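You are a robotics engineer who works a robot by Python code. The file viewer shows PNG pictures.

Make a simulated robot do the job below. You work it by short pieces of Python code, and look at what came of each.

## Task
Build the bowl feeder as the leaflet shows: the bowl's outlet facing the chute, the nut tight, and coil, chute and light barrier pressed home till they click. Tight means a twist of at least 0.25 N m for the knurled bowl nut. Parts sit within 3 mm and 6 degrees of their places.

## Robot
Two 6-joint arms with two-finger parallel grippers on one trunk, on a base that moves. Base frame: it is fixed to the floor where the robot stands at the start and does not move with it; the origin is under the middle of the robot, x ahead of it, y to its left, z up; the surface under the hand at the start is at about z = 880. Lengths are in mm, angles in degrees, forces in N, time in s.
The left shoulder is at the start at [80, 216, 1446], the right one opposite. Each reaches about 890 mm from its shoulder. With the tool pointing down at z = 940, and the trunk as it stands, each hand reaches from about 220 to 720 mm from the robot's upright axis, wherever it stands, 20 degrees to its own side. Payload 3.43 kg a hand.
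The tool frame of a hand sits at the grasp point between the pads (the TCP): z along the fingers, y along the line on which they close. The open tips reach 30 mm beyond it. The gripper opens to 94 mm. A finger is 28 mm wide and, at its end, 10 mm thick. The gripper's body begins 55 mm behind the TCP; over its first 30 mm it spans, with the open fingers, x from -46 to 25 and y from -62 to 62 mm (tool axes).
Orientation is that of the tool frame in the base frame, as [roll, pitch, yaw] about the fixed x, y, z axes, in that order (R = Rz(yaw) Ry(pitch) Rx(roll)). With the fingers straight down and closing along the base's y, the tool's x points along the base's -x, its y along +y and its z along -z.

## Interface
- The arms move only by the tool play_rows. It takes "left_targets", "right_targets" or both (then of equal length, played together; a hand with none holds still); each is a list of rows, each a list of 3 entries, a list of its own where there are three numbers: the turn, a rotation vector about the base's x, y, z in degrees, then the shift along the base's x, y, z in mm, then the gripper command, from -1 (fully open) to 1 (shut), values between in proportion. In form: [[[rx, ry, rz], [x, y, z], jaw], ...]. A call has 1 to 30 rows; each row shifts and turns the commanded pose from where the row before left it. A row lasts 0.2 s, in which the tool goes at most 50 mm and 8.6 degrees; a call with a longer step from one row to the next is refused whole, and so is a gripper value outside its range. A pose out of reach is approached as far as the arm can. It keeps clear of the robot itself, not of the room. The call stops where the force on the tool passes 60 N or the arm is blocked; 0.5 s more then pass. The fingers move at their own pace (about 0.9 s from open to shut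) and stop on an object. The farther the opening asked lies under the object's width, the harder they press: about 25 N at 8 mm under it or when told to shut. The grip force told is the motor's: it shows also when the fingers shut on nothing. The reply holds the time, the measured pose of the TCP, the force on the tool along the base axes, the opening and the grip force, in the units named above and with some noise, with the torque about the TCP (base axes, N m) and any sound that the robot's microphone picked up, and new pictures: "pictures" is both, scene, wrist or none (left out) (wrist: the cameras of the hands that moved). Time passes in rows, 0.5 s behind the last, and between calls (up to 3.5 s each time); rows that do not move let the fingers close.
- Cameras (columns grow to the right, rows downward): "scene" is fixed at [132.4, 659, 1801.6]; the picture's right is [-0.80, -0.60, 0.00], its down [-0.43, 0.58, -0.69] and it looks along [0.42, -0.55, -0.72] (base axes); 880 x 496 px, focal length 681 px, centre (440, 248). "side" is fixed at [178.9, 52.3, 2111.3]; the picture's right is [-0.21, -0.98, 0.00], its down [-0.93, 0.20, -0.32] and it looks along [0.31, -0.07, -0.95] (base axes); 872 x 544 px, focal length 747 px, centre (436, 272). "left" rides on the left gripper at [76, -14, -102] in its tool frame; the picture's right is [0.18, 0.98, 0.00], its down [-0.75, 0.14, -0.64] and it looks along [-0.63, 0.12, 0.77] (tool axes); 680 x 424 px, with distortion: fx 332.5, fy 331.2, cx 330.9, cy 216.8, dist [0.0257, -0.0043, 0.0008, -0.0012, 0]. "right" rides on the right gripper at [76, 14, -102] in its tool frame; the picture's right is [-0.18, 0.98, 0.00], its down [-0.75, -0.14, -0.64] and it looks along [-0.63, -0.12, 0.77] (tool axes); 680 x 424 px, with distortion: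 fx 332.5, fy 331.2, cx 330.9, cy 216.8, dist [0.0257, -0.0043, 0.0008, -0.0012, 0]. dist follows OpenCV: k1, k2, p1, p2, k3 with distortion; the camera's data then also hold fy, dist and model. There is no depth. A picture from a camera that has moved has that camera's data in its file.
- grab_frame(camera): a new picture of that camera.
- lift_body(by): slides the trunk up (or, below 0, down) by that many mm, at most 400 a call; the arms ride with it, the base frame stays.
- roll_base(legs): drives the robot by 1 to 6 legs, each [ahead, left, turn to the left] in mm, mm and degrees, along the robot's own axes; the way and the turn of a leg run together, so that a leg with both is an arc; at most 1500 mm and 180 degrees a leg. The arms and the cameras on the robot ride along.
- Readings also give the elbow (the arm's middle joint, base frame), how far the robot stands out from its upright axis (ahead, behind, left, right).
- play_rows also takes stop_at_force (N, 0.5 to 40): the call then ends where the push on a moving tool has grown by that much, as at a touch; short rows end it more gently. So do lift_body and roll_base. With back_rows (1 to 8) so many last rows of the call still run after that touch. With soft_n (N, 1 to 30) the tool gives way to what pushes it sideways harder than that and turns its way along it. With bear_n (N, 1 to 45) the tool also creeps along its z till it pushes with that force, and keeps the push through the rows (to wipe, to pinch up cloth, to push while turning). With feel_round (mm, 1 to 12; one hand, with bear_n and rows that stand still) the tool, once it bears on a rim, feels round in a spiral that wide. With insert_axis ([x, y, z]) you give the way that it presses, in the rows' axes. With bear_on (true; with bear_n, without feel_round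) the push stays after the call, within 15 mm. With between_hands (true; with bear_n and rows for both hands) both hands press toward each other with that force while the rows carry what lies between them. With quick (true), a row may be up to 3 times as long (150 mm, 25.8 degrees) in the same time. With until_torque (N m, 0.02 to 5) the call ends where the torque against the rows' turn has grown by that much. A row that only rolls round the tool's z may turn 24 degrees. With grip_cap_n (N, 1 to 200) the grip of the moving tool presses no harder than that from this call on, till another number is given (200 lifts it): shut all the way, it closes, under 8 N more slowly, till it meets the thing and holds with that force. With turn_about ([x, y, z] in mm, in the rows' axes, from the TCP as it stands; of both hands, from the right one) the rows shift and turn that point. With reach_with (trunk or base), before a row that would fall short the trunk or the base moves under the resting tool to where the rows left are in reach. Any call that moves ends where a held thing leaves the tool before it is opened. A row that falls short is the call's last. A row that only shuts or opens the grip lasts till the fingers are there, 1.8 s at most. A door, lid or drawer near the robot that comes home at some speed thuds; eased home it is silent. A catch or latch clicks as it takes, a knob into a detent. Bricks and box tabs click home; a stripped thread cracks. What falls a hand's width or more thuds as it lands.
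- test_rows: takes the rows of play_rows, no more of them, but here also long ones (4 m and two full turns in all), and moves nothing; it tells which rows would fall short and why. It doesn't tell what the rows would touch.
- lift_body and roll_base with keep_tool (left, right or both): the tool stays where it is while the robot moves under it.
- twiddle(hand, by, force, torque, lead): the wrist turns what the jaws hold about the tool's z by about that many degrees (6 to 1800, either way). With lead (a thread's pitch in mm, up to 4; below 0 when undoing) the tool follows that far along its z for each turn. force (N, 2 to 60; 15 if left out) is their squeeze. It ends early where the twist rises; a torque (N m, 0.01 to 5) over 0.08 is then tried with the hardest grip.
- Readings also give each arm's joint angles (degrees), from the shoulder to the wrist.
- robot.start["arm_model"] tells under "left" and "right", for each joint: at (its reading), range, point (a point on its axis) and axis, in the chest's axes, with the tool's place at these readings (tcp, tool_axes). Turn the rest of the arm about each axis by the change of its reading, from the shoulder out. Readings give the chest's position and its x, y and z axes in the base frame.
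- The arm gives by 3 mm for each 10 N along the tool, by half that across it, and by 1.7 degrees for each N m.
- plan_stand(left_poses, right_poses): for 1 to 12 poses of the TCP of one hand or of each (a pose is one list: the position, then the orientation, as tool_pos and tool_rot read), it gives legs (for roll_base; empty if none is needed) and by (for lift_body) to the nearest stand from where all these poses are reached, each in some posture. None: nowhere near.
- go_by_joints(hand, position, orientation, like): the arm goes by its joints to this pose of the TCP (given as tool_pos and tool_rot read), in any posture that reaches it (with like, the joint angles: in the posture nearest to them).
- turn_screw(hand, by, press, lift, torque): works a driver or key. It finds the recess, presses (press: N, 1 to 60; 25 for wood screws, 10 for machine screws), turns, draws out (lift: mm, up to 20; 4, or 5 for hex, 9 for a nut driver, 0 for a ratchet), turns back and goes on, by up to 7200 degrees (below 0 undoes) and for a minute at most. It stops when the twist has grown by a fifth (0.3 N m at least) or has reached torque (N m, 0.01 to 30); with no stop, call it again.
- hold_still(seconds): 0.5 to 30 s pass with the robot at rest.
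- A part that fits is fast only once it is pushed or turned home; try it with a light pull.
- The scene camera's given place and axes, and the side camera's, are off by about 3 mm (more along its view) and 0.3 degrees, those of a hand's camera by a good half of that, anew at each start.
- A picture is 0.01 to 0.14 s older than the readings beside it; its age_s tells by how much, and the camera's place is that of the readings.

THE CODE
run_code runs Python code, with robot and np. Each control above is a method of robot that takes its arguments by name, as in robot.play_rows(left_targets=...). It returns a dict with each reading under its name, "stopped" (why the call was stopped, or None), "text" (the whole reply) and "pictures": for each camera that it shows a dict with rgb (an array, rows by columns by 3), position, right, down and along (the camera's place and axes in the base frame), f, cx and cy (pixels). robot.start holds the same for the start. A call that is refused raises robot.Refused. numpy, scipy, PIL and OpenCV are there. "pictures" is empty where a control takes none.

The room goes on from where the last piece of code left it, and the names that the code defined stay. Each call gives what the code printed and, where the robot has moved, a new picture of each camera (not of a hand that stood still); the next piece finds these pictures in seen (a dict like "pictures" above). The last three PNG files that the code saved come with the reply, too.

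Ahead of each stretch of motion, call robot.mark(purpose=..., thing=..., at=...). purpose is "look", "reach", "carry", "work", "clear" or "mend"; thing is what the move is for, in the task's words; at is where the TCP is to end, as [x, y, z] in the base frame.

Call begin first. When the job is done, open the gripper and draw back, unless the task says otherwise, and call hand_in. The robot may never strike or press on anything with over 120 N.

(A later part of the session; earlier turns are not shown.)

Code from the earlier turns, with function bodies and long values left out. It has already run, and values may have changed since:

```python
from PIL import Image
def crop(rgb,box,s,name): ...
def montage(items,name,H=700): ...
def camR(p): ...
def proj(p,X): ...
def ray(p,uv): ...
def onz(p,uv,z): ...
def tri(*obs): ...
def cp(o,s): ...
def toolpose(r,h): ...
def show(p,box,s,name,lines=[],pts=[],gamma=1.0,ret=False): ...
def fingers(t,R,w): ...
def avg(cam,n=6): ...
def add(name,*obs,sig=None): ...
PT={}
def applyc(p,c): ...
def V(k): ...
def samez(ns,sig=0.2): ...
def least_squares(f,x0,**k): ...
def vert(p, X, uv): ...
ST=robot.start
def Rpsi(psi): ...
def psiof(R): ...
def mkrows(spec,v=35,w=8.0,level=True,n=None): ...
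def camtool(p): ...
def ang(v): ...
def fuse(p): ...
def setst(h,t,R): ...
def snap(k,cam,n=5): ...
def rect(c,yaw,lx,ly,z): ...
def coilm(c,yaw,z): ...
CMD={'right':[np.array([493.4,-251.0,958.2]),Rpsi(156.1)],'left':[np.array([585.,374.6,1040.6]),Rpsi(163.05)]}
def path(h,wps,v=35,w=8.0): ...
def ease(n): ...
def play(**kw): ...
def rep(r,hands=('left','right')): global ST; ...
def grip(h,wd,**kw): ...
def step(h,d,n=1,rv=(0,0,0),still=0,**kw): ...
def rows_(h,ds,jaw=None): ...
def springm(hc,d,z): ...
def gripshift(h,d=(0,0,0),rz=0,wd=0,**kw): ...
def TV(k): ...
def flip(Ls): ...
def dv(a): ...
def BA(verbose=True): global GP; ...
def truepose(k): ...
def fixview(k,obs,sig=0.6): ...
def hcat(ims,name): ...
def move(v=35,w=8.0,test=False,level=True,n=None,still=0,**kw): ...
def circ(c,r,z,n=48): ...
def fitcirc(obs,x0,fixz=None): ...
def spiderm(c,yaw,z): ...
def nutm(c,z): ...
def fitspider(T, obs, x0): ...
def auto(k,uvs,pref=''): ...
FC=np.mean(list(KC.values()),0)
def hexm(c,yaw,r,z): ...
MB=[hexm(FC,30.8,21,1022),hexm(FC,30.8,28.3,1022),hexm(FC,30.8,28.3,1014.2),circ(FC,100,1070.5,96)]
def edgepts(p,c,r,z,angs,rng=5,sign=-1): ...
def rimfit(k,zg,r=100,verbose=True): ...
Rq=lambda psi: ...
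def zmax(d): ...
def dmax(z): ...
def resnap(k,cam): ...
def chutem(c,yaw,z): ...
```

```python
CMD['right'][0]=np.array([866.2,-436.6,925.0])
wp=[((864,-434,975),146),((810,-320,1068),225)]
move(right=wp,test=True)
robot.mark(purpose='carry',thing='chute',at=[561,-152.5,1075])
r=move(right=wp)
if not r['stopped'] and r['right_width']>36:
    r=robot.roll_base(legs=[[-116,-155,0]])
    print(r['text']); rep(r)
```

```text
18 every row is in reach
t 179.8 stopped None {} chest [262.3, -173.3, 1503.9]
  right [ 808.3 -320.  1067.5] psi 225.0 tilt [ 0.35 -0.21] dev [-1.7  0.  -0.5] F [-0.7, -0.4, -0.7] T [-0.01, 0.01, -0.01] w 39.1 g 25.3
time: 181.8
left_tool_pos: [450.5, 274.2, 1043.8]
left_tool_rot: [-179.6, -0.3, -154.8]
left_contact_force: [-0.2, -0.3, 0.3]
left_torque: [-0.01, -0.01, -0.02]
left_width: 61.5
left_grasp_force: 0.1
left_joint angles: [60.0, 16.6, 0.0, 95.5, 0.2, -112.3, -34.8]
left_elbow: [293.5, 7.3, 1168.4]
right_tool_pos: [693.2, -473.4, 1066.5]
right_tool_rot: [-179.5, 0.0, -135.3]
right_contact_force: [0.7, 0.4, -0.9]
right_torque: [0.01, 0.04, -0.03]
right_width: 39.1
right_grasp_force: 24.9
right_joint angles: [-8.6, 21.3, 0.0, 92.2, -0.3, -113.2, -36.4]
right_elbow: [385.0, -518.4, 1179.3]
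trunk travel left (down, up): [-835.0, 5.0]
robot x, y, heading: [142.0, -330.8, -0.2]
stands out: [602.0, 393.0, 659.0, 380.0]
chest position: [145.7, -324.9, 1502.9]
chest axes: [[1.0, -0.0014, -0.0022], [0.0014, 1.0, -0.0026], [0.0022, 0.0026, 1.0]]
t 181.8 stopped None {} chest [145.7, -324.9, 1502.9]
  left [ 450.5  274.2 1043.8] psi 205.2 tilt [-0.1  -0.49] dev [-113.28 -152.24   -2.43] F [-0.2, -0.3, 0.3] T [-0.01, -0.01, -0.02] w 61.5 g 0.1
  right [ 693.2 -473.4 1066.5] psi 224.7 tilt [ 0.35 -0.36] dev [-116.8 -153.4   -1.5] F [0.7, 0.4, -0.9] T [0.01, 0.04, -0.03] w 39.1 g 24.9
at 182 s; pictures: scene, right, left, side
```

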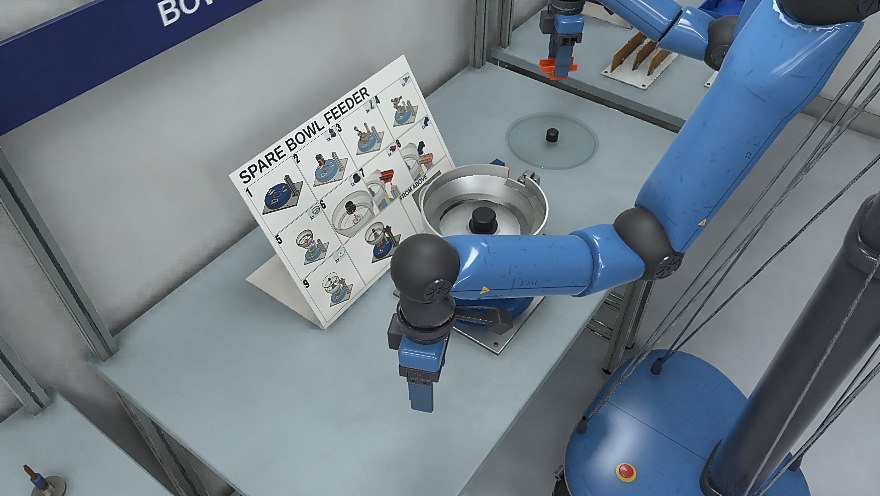

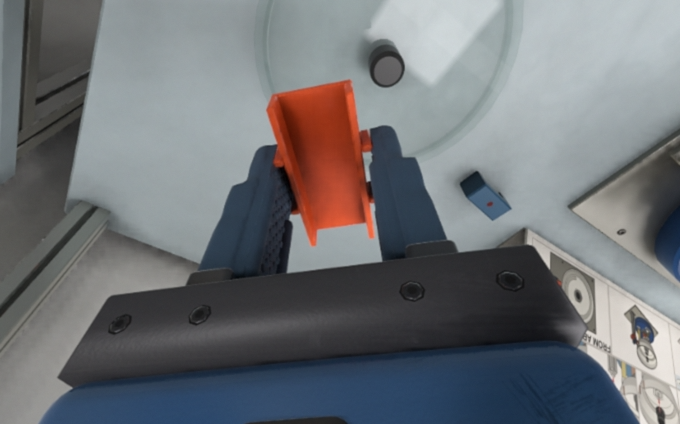

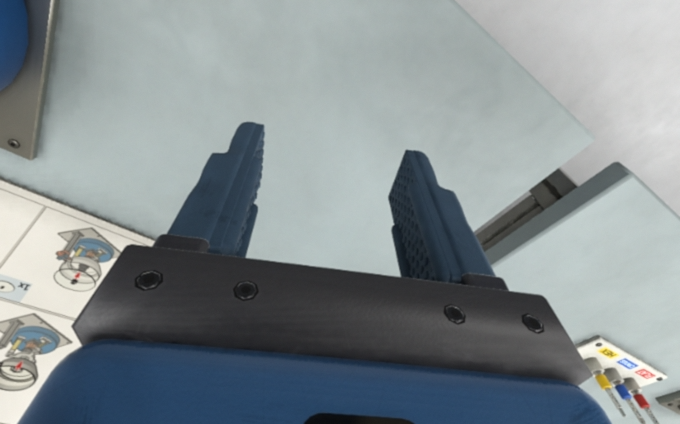

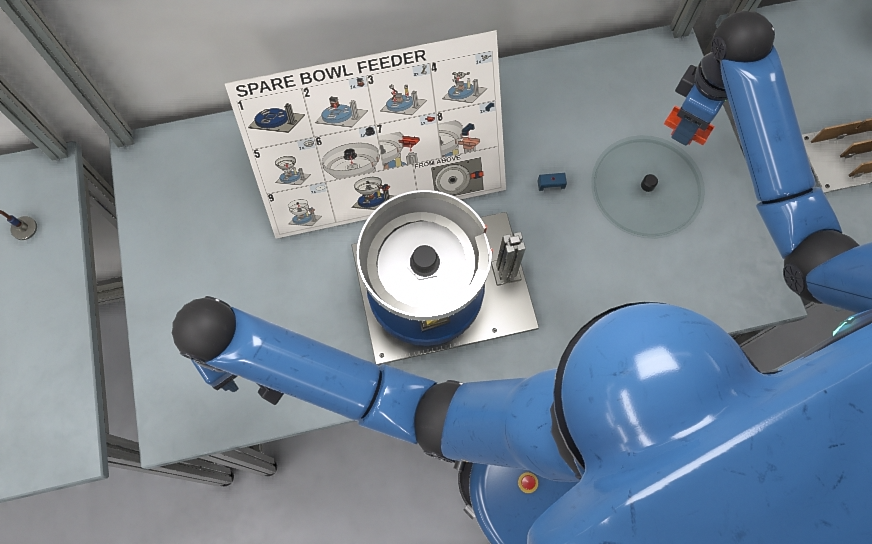

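```python
resnap('R50','right'); snap('S50','side'); snap('C50','scene'); resnap('L50','left')
print(CMD['right'][0])
wp=[((668,-320,1085),252),((622,-158,1098),271)]
move(right=wp,test=True)
r=move(right=wp)
p=snap('R51','right')
show(p,(0,0,680,424),2,'a.png',lines=[rect(PT['post'],1,28,28,1029),rect(PT['post'],1,10,15,1039)]+MB,pts=[PT[k] for k in('plate0','plate1','scr')])
```

```text
R50 [ 692.86 -472.53 1066.29] 224.77028065238437
L50 [ 450.17  274.04 1043.63] 205.07063524111393
[ 692.86 -472.53 1066.29]
12 every row is in reach
t 184.6 stopped None {} chest [143.6, -328.8, 1503.2]
  right [ 620.4 -162.5 1098.3] psi 271.2 tilt [0.6  0.11] dev [-1.6 -4.5  0.3] F [0.6, 0.4, -0.3] T [-0.01, 0.0, -0.02] w 39.1 g 24.8
R51 pose [ 620.27 -162.98 1098.21] 271.12 [0.55 0.06]
at 185 s; pictures: scene, right, side, a.png
```

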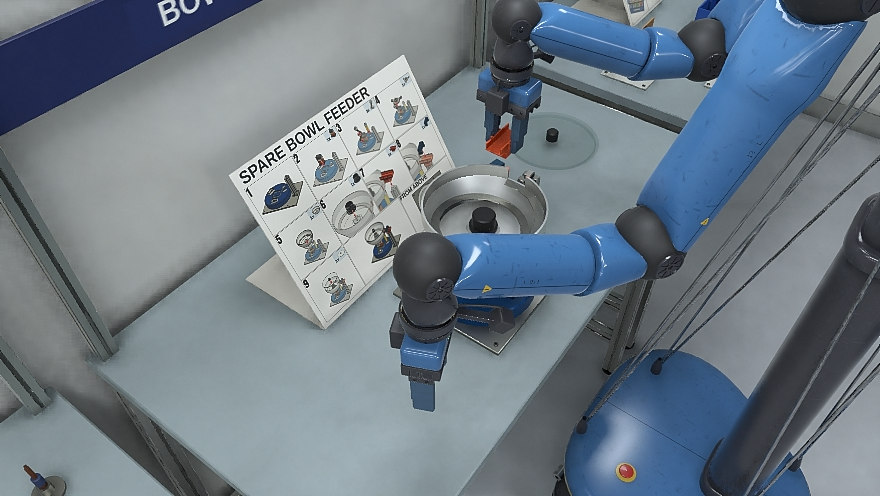

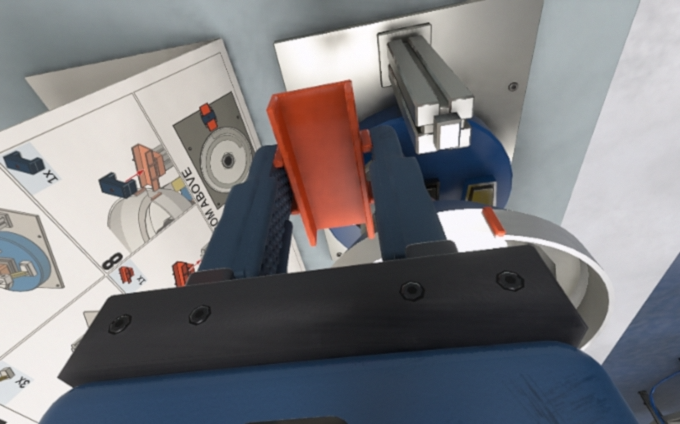

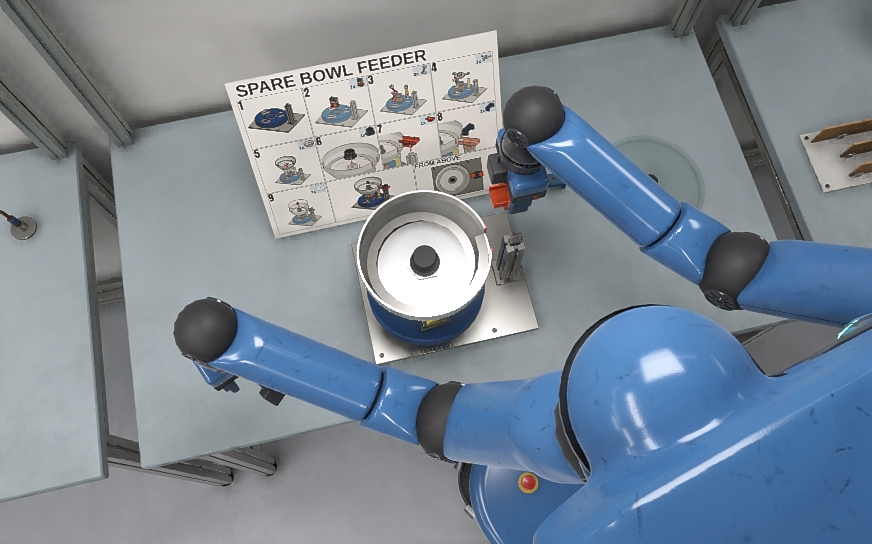

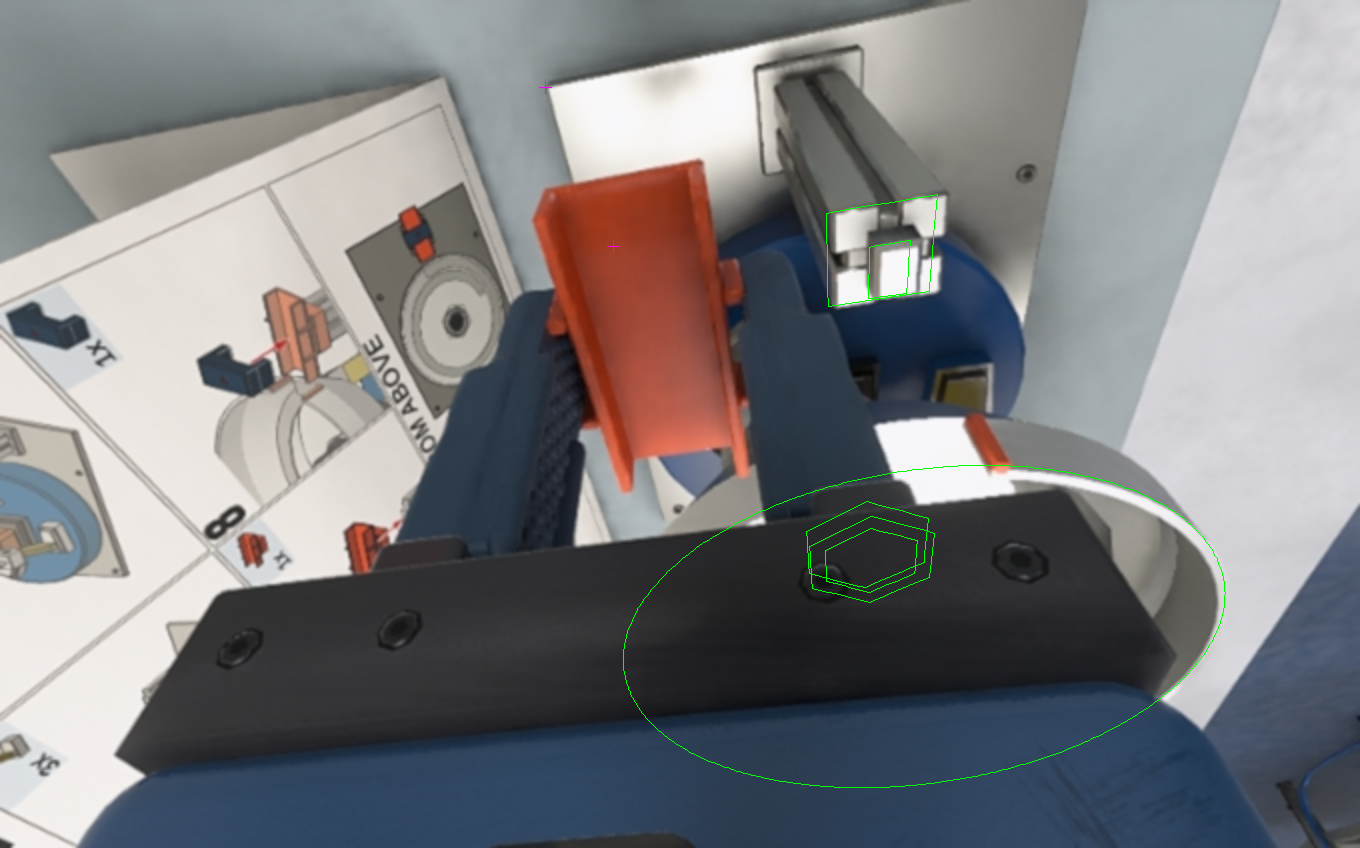

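```python
show(p,(395,80,495,170),10,'a.png')
show(p,(360,10,480,110),8,'b.png')
show(V('S50'),(470,200,550,300),10,'c.png',lines=[rect(PT['post'],1,28,28,1029),rect(PT['post'],1,10,15,1039)])
```

```text
at 185 s; pictures: a.png, b.png, c.png
```

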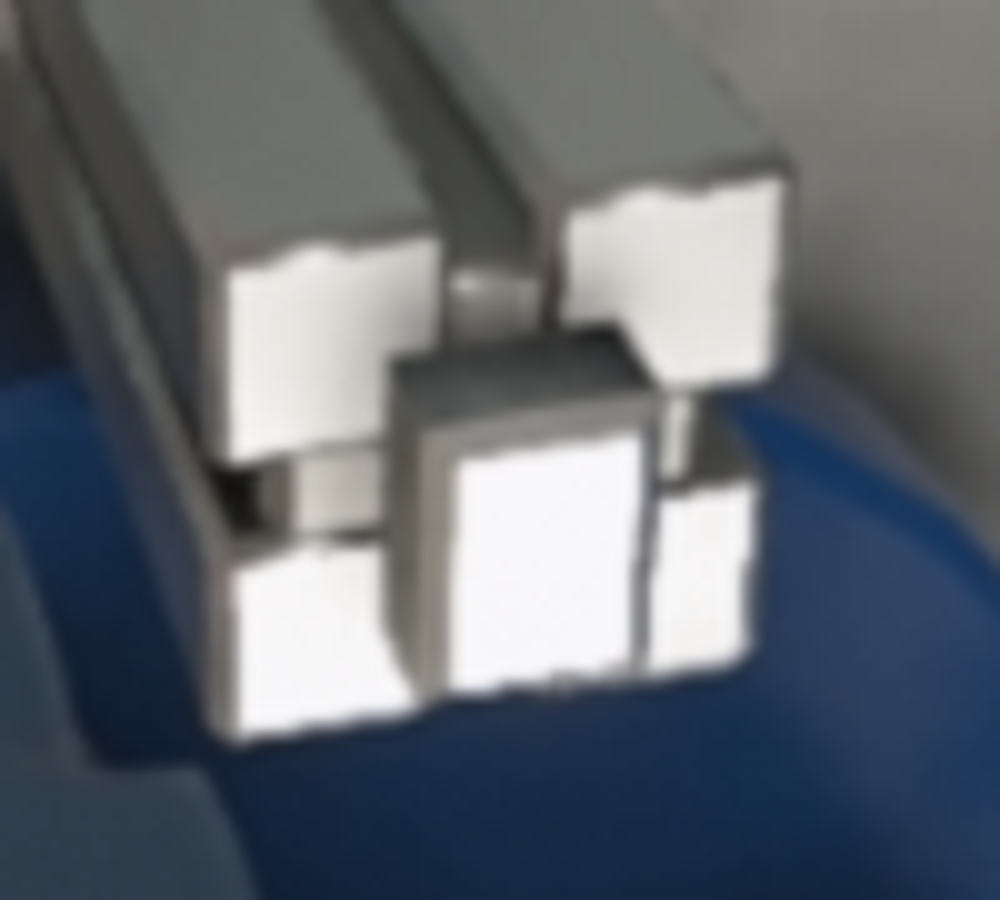

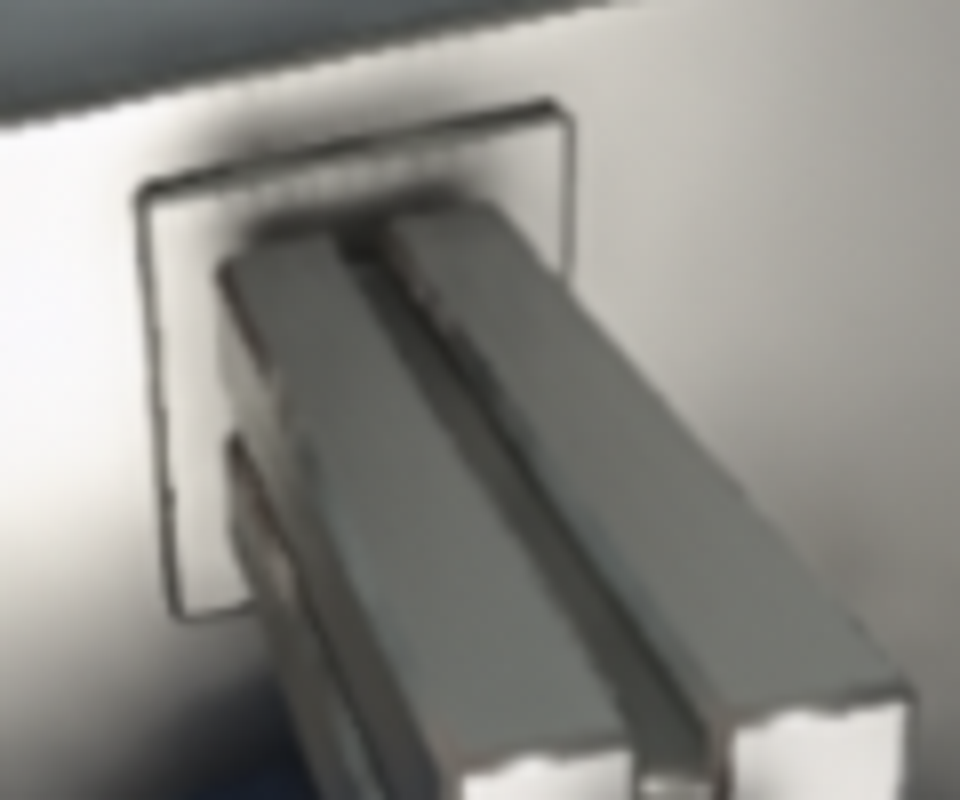

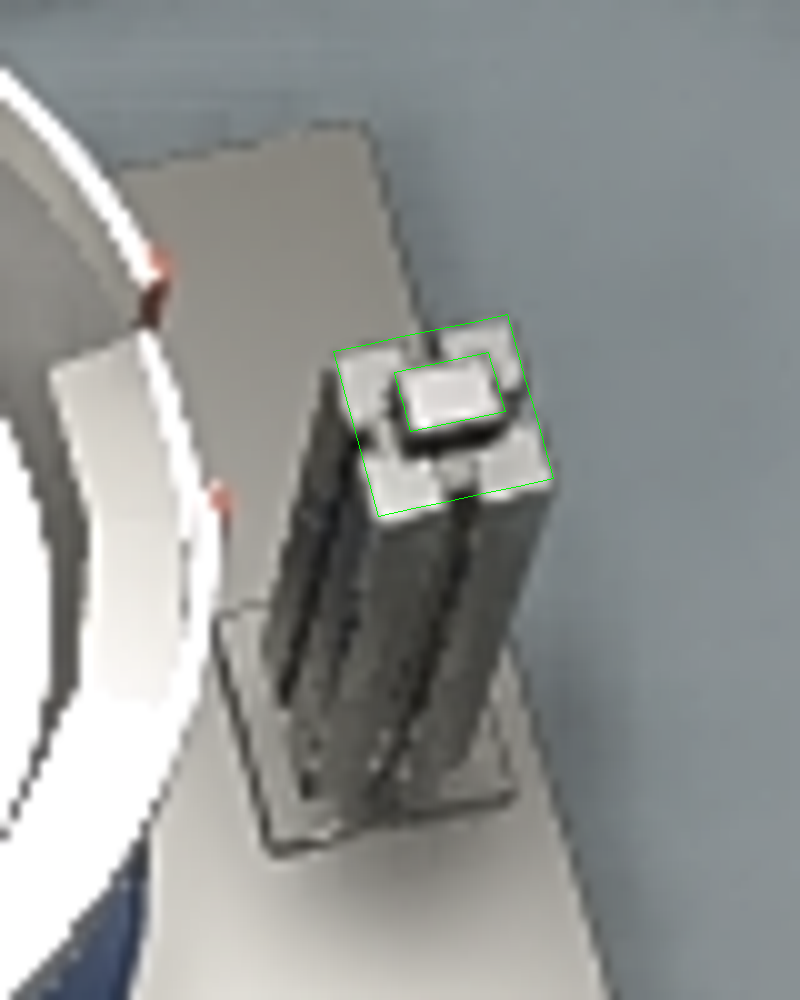

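```python
a=cp((395,80),10); b=cp((360,10),8); c=cp((470,200),10)
top=[a(228,272),a(783,178),a(750,657),a(236,738)]; peg=[a(457,462),a(641,433),a(630,668),a(450,693)]
for z in(1027,1029,1031,1033):
    X=np.array([onz(p,u,z) for u in top]).reshape(-1,3); print(z,X.mean(0),[round(float(np.linalg.norm(X[i]-X[i-1])),1) for i in range(4)],[round(ang(X[i]-X[i-1]),1) for i in range(4)])
for z in(1037,1039,1041):
    X=np.array([onz(p,u,z) for u in peg]).reshape(-1,3); print(z,X.mean(0),[round(float(np.linalg.norm(X[i]-X[i-1])),1) for i in range(4)],[round(ang(X[i]-X[i-1]),1) for i in range(4)])
bp=[b(147,200),b(570,115),b(182,618)]
for z in(888,890,892):
    X=np.array([onz(p,u,z) for u in bp]).reshape(-1,3); print(z,X,(X[1]+X[2])/2)
S=V('S50')
o=np.array([onz(S,u,1070.5) for u in (c(160,262),c(220,497))]).reshape(-1,3); print(o,o.mean(0),ang(o.mean(0)[:2]-np.array(FC)[:2]))
print(onz(S,c(449,393),1039), truepose('R51'))
```

```text
1027 [ 558.51 -151.36 1027.  ] [28.4, 28.2, 28.1, 28.8] [np.float64(-88.9), np.float64(-179.3), np.float64(92.4), np.float64(1.3)]
1029 [ 559.05 -152.39 1029.  ] [28.0, 27.9, 27.8, 28.5] [np.float64(-88.9), np.float64(-179.3), np.float64(92.4), np.float64(1.3)]
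1031 [ 559.58 -153.43 1031.  ] [27.7, 27.6, 27.5, 28.2] [np.float64(-88.9), np.float64(-179.3), np.float64(92.4), np.float64(1.3)]
1033 [ 560.12 -154.46 1033.  ] [27.4, 27.2, 27.1, 27.8] [np.float64(-88.9), np.float64(-179.3), np.float64(92.4), np.float64(1.3)]
1037 [ 558.4  -150.72 1037.  ] [13.6, 9.2, 13.7, 9.5] [np.float64(-88.9), np.float64(-179.4), np.float64(92.2), np.float64(-0.0)]
1039 [ 558.97 -151.82 1039.  ] [13.5, 9.1, 13.6, 9.4] [np.float64(-88.9), np.float64(-179.4), np.float64(92.2), np.float64(-0.0)]
1041 [ 559.54 -152.93 1041.  ] [13.3, 9.0, 13.4, 9.2] [np.float64(-88.9), np.float64(-179.4), np.float64(92.2), np.float64(-0.0)]
888 [[ 580.1  -172.33  888.  ]
 [ 536.99 -172.93  888.  ]
 [ 579.23 -128.82  888.  ]] [ 558.11 -150.87  888.  ]
890 [[ 580.26 -172.77  890.  ]
 [ 537.43 -173.37  890.  ]
 [ 579.39 -129.54  890.  ]] [ 558.41 -151.45  890.  ]
892 [[ 580.41 -173.21  892.  ]
 [ 537.86 -173.8   892.  ]
 [ 579.56 -130.25  892.  ]] [ 558.71 -152.03  892.  ]
[[ 579.61 -109.4  1070.5 ]
 [ 541.08 -109.61 1070.5 ]] [ 560.35 -109.5  1070.5 ] -88.46917603240801
[ 561.45 -152.89 1039.  ] (array([ 620.27, -162.98, 1098.21]), array([[ 0.02, -1.  ,  0.01],
       [-1.  , -0.02,  0.  ],
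       [-0.  , -0.01, -1.  ]]))
at 185 s; pictures: none, as the robot has not moved
```

```python
PEG=np.array([558.9,-152.0])
tgt=CMD['right'][0]+np.array([-61.7,11.0,-8.0])+np.array([0,0,0])
print(tgt)
move(right=[(tgt,271)],test=True)
r=move(right=[(tgt,271)],v=20,still=1)
p2=snap('R52','right')
M=[rect(PEG,1,28,28,1028.5),rect(PEG,1,9.3,13.5,1039),rect((558.41,-151.45),1,42.8,43.2,890)]
show(p2,(170,0,570,260),3.4,'a.png',lines=M+MB,pts=[PT[k] for k in('plate0','plate1','scr')])
```

```text
[ 560.3 -147.  1090. ]
5 every row is in reach
t 186.4 stopped None {} chest [143.5, -329.1, 1503.2]
  right [ 559.2 -151.  1090.9] psi 271.1 tilt [0.6  0.11] dev [-1.1 -4.   0.9] F [-0.6, -0.3, -0.5] T [-0.02, 0.0, -0.01] w 39.1 g 24.8
R52 pose [ 559.17 -151.19 1090.53] 271.02 [0.58 0.03]
at 186 s; pictures: scene, right, side, a.png
```

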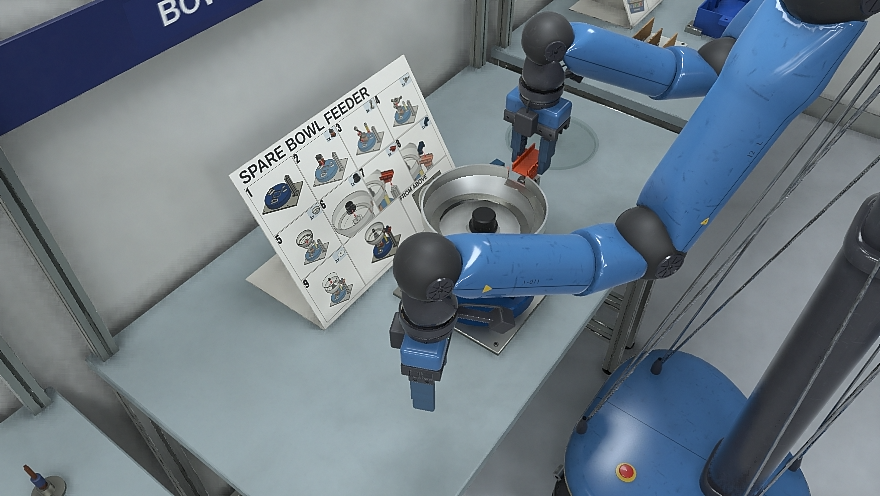

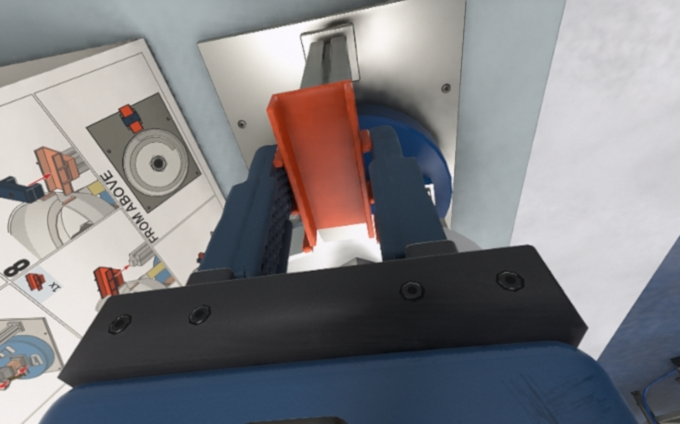

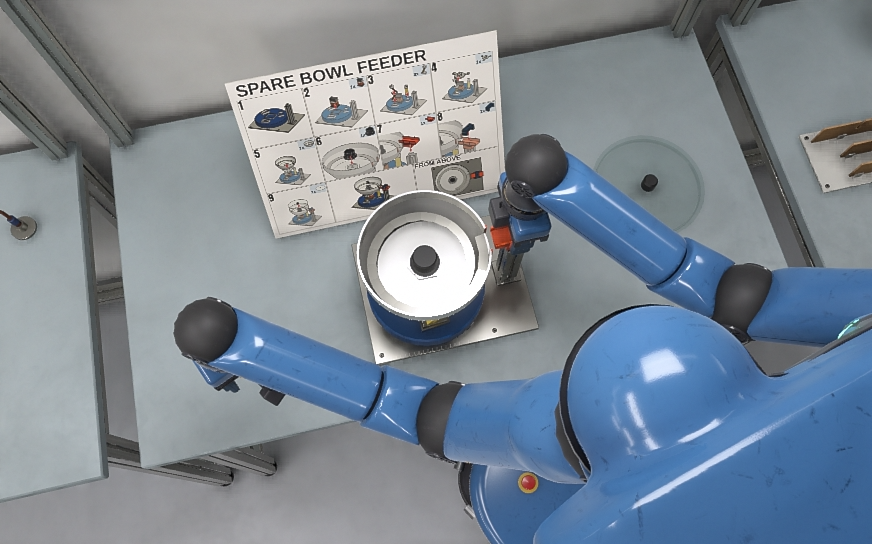

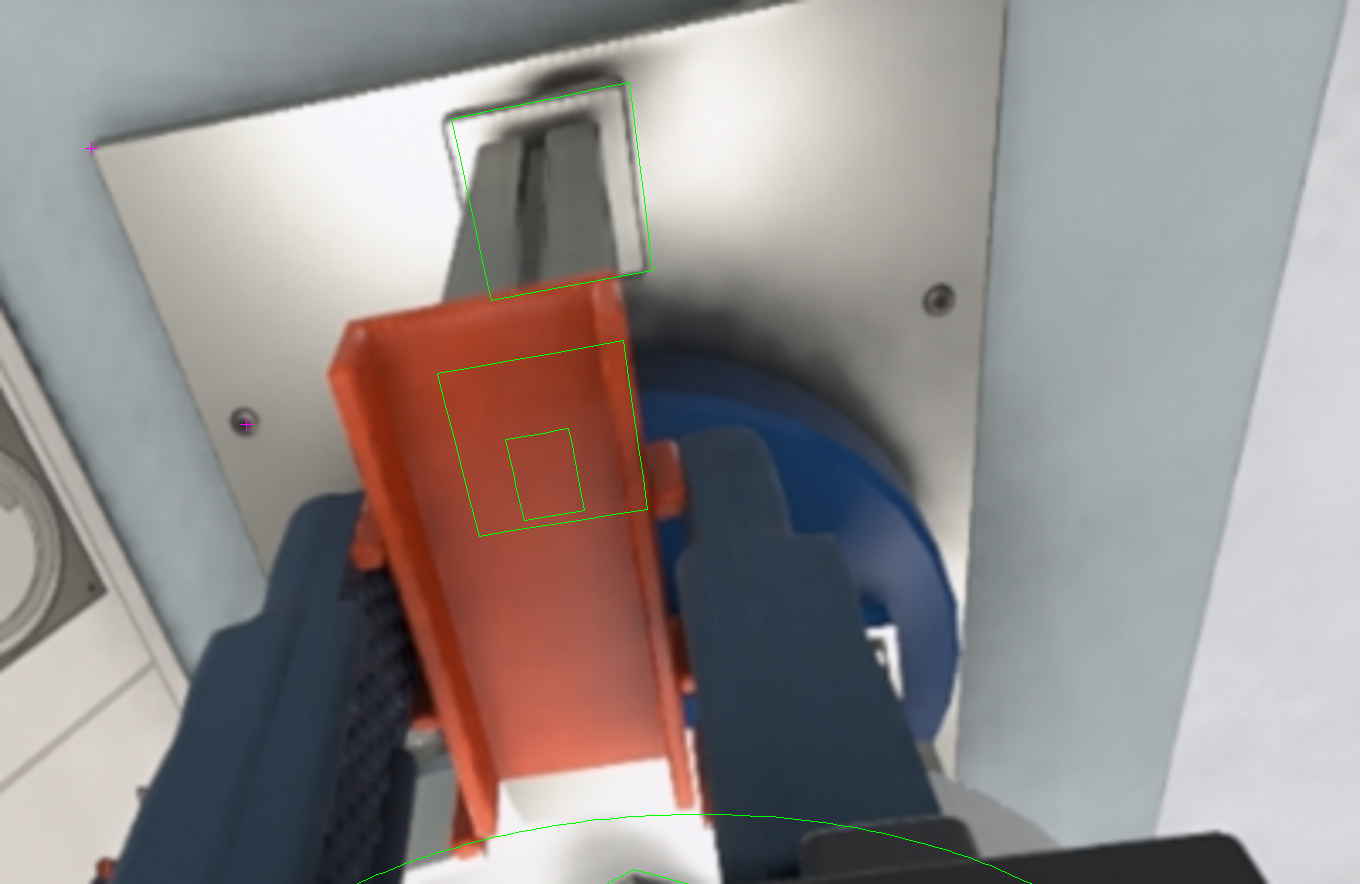

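```python
def postm(c):
    c=np.array([c[0],c[1],0.]); L=[]
    for sx in(-14,-3,3,14):
        q=c+sx*dv(1)-14*dv(91); L.append([q+[0,0,890],q+[0,0,1028.5]])
    return L+[rect(c,1,43.5,43.5,890),rect(c,1,28,28,1028.5)]
i1=show(p,(365,10,485,130),6,None,lines=postm(PEG),ret=True); i2=show(p2,(275,10,395,130),6,None,lines=postm(PEG),ret=True)
hcat([i1,i2],'a.png')
for nm,u1,u2,z in(('screw',(513.2,86.7),(446.1,88.0),888.4),('corner',(274.3,43.0),(197.8,43.5),885.7)):
    print(nm,onz(p,u1,z),onz(p2,u2,z))
i1=show(p,(495,70,535,105),12,None,pts=[onz(p,(513.2,86.7),888.4)],ret=True); i2=show(p2,(428,70,468,105),12,None,pts=[onz(p,(513.2,86.7),888.4)],ret=True)
hcat([i1,i2],'b.png')
show(TV('R52'),(240,60,420,270),4.5,'c.png',lines=flip(chutem((0,0),0,-45)))
```

```text
screw [ 462.5  -109.92  888.4 ] [ 463.27 -110.    888.4 ]
corner [ 668.15 -180.03  885.7 ] [ 668.82 -179.58  885.7 ]
at 186 s; pictures: a.png, b.png, c.png
```

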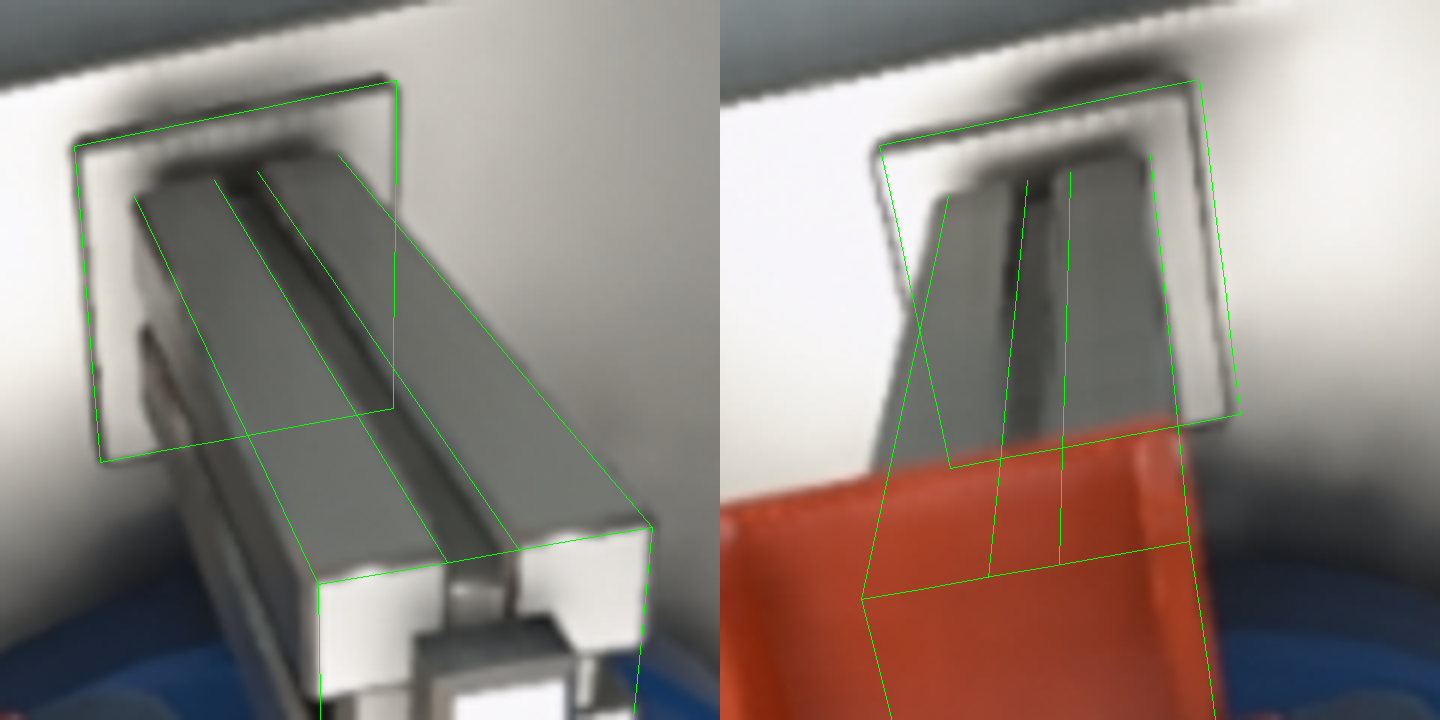

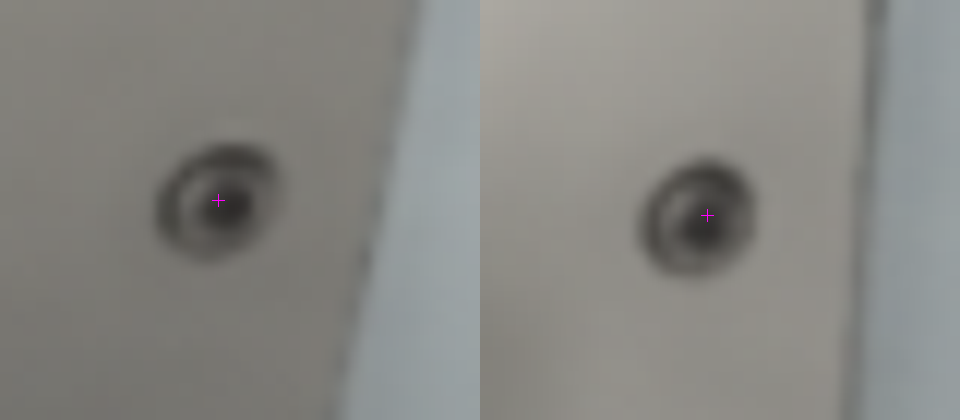

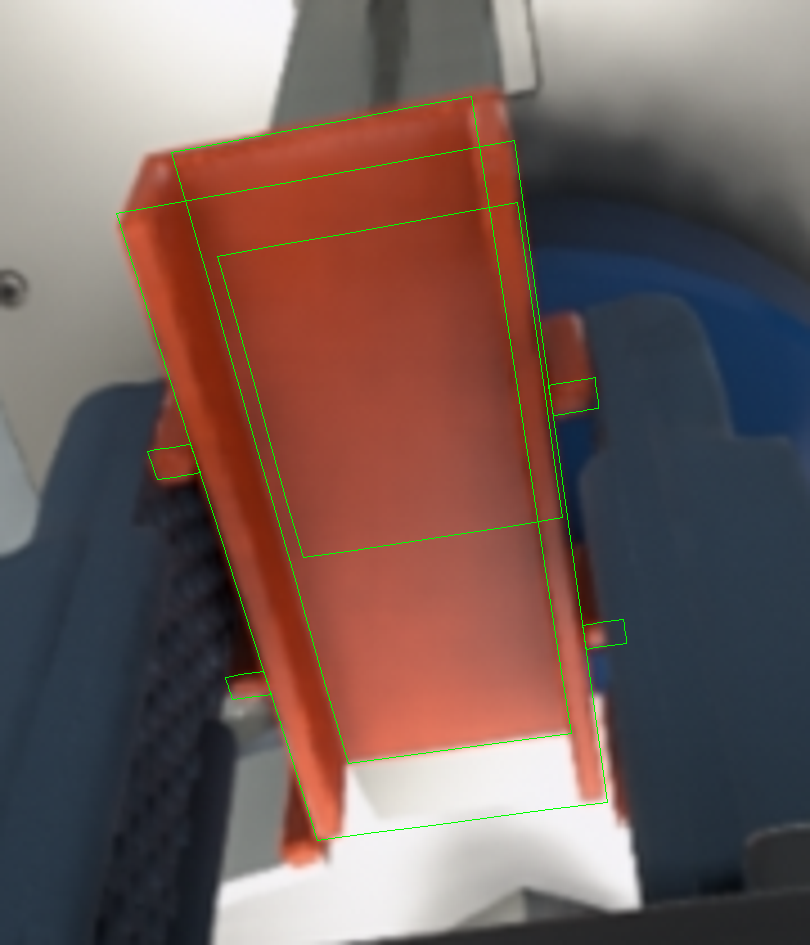

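```python
robot.mark(purpose='work',thing='chute',at=[559.5,-151.6,1073])
r=rep(play(**rows_('right',[(0.1,-0.4,-3),(0,0,-2.5)]+[(0,0,-2)]*5+[(0,0,-1.2)]*7),stop_at_force=22),['right'])
print(r['text'])
```

```text
t 189.4 stopped None {'heard': 'snap'} chest [139.6, -332.1, 1503.8]
  right [ 558.2 -151.5 1077.1] psi 271.1 tilt [0.6  0.01] dev [-2.2 -4.1 11. ] F [1.7, -5.0, 18.2] T [-0.18, 0.19, 0.0] w 39.1 g 24.9
time: 189.4
left_tool_pos: [446.3, 271.3, 1047.7]
left_tool_rot: [-179.7, 0.0, -154.9]
left_contact_force: [1.7, 0.2, 0.6]
left_torque: [-0.01, 0.02, -0.05]
left_width: 61.5
left_grasp_force: 0.0
left_joint angles: [60.0, 16.5, 0.0, 95.4, 0.2, -112.2, -34.8]
left_elbow: [290.8, 3.9, 1167.2]
right_tool_pos: [558.2, -151.5, 1077.1]
right_tool_rot: [-179.4, 0.0, -88.9]
right_contact_force: [1.7, -5.0, 18.2]
right_torque: [-0.18, 0.19, 0.0]
right_width: 39.1
right_grasp_force: 24.9
right_joint angles: [-49.6, 28.9, 0.0, 81.4, -0.5, -110.0, -41.6]
right_elbow: [356.5, -385.4, 1205.5]
right joints allow a turn about the tool's z of: [210.0, -130.0]
trunk travel left (down, up): [-835.0, 5.0]
robot x, y, heading: [141.7, -331.2, -0.2]
stands out: [469.0, 392.0, 655.0, 380.0]
chest position: [139.6, -332.1, 1503.8]
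chest axes: [[1.0, -0.0018, 0.001], [0.0018, 1.0, 0.0015], [-0.001, -0.0015, 1.0]]
heard: snap
at 189 s; pictures: scene, right, side
```

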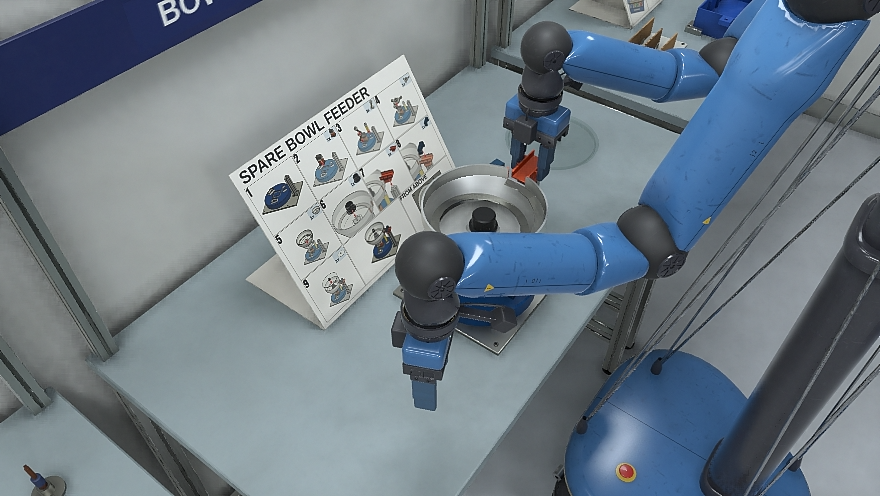

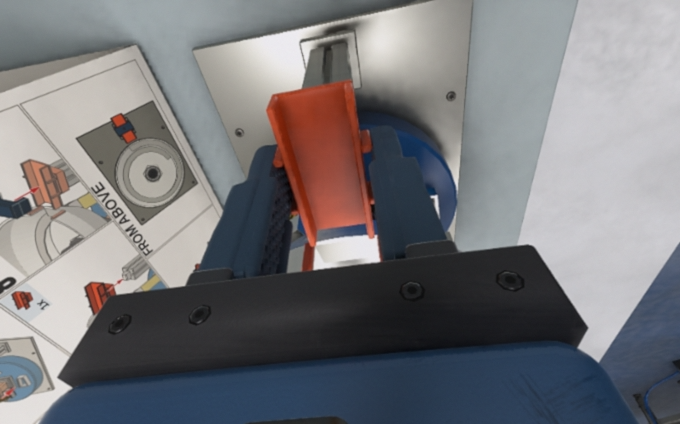

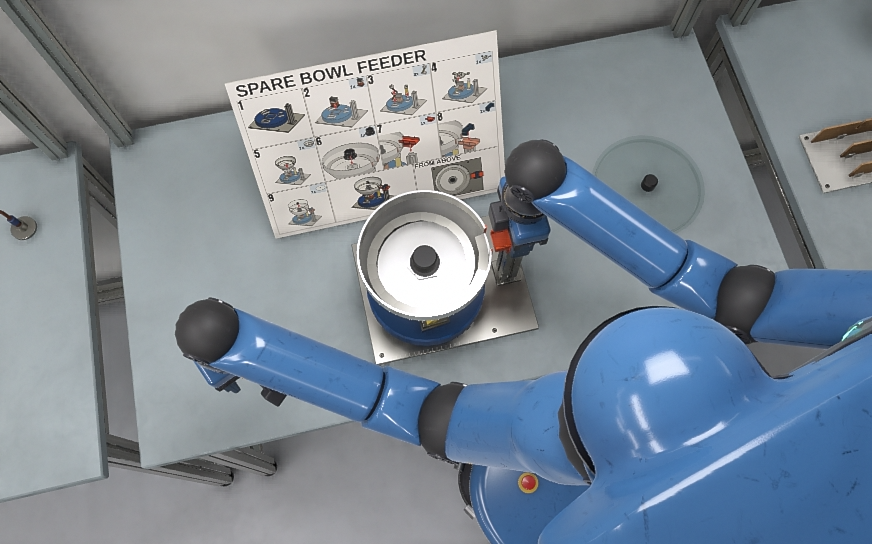

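```python
snap('R53','right')
r=rep(play(**rows_('right',[(0,0,4),(0,0,4),(0,0,3),(0,0,2),(0,0,0),(0,0,0)])),['right'])
print(r['right_mean force'])
p=snap('R54','right')
i1=show(V('R53'),(250,10,420,290),4,None,lines=postm((559.8,-151.6)),ret=True); i2=show(p,(250,10,420,290),4,None,lines=postm((559.8,-151.6)),ret=True)
hcat([i1,i2],'a.png')
```

```text
R53 pose [ 558.75 -152.5  1076.4 ] 271.07 [ 0.58 -0.  ]
t 190.6 stopped None {'left_mean force': [-0.23, -0.21, -0.64], 'right_mean force': [0.35, -4.44, -9.47]} chest [143.9, -330.2, 1504.6]
  right [ 558.3 -151.4 1077.1] psi 270.9 tilt [ 0.4  -0.09] dev [-2.1 -4.  -2. ] F [0.6, -2.9, -9.9] T [0.05, -0.03, -0.03] w 39.1 g 25.4
[0.35, -4.44, -9.47]
R54 pose [ 558.86 -152.41 1076.39] 270.97 [ 0.43 -0.09]
at 191 s; pictures: scene, side, a.png
```

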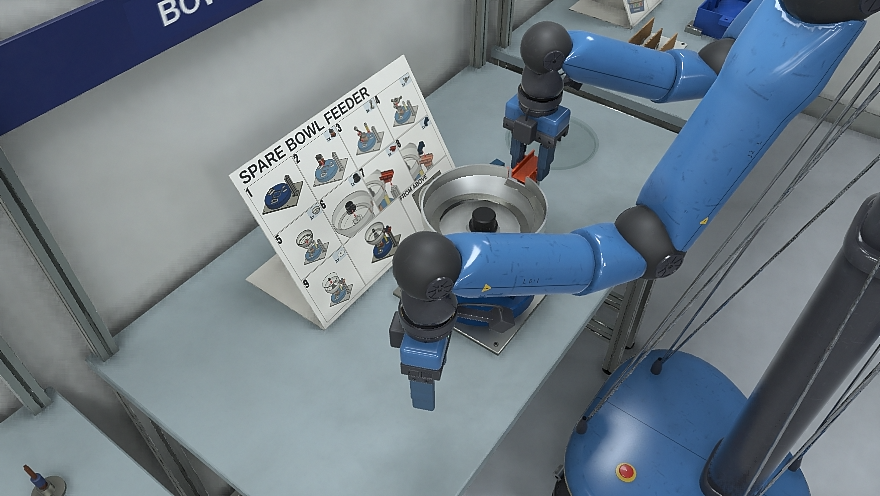

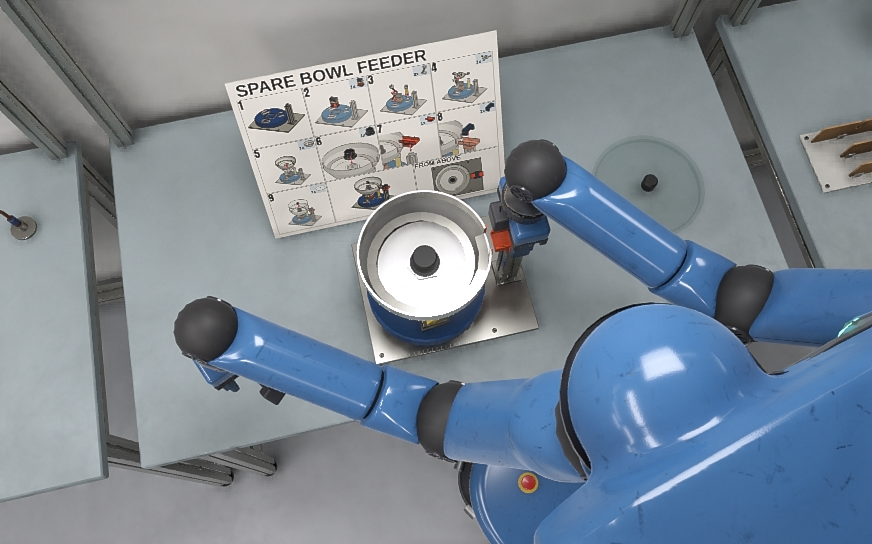

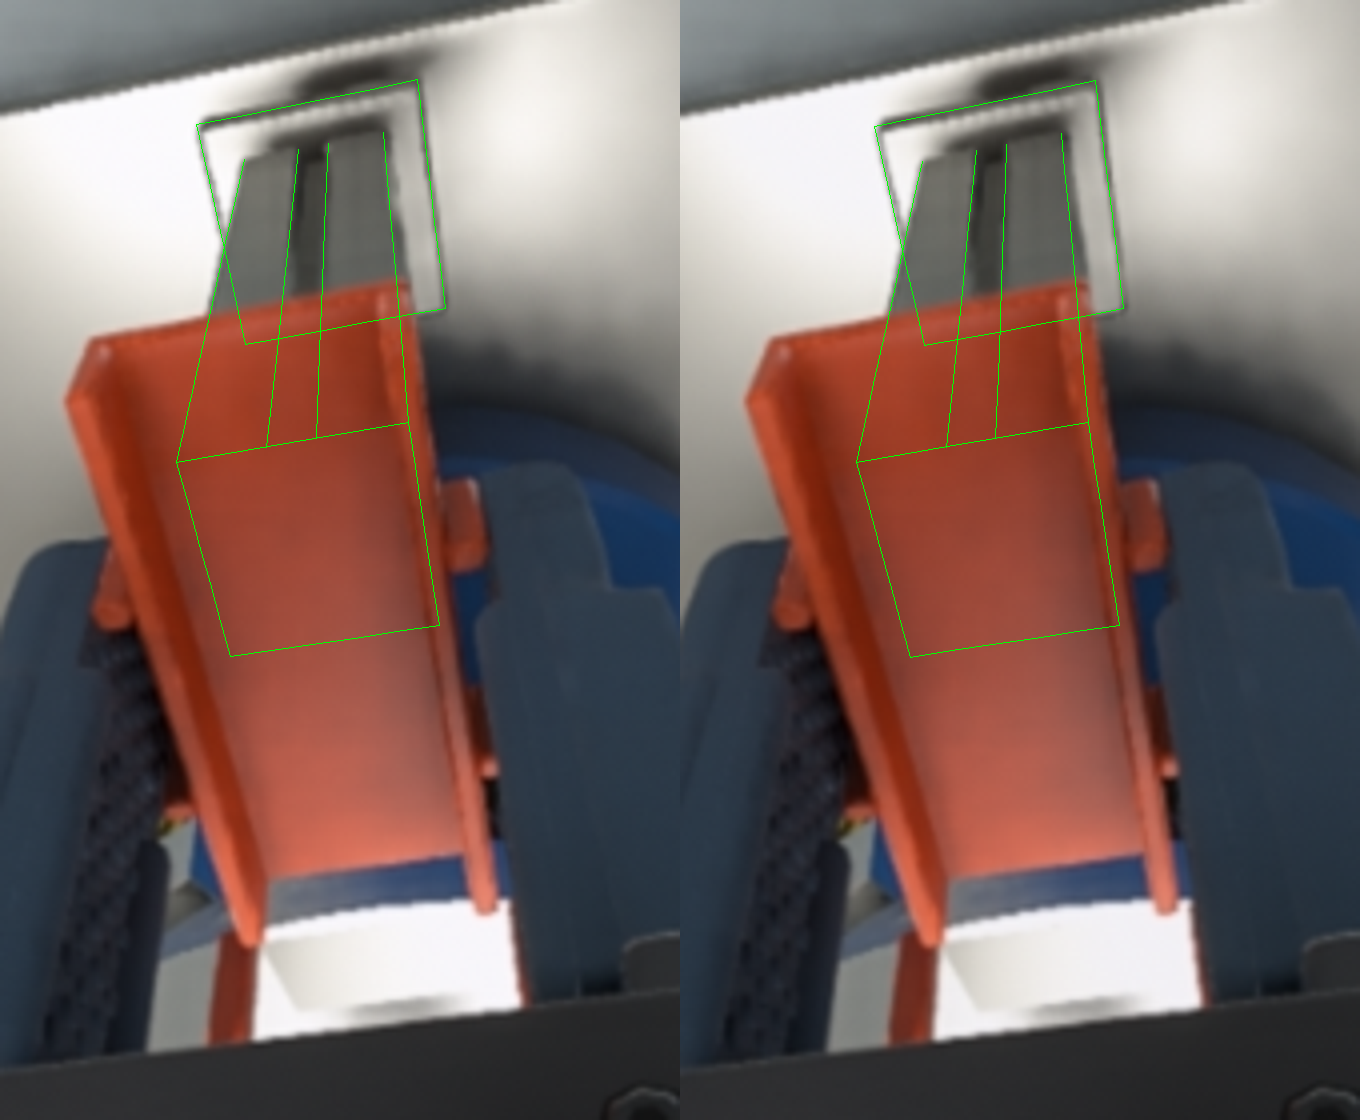

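```python
def barm(c,yaw,zt,L=47,W=22,H=24):
    a=rect(c,yaw,L,W,zt); b=rect(c,yaw,L,W,zt-H)
    return [a,b]+[[a[i],b[i]] for i in range(4)]
BC=np.array([707.4,-273.0])
ims=[]
for k in('R4','R12','R14','R16','R50','S50'):
    q=V(k); u=proj(q,[BC[0],BC[1],892])[0]; d=np.linalg.norm(q['position']-[BC[0],BC[1],892]); h=int(42*q['f']/d*1.15)
    box=(int(u[0])-h,int(u[1])-h,int(u[0])+h,int(u[1])+h); print(k,box,round(450/(2*h),3))
    ims.append(show(q,box,450/(2*h),None,lines=barm(BC,83,904),gamma=0.7,ret=True))
hcat(ims[:3],'a.png'); hcat(ims[3:],'b.png')
show(V('R51'),(0,80,270,300),5,'c.png',gamma=0.7)
```

```text
R4 (60, 242, 136, 318) 5.921
R12 (509, -95, 659, 55) 3.0
R14 (526, 246, 596, 316) 6.429
R16 (353, 53, 505, 205) 2.961
R50 (443, 154, 527, 238) 5.357
S50 (526, 155, 578, 207) 8.654
at 191 s; pictures: a.png, b.png, c.png
```

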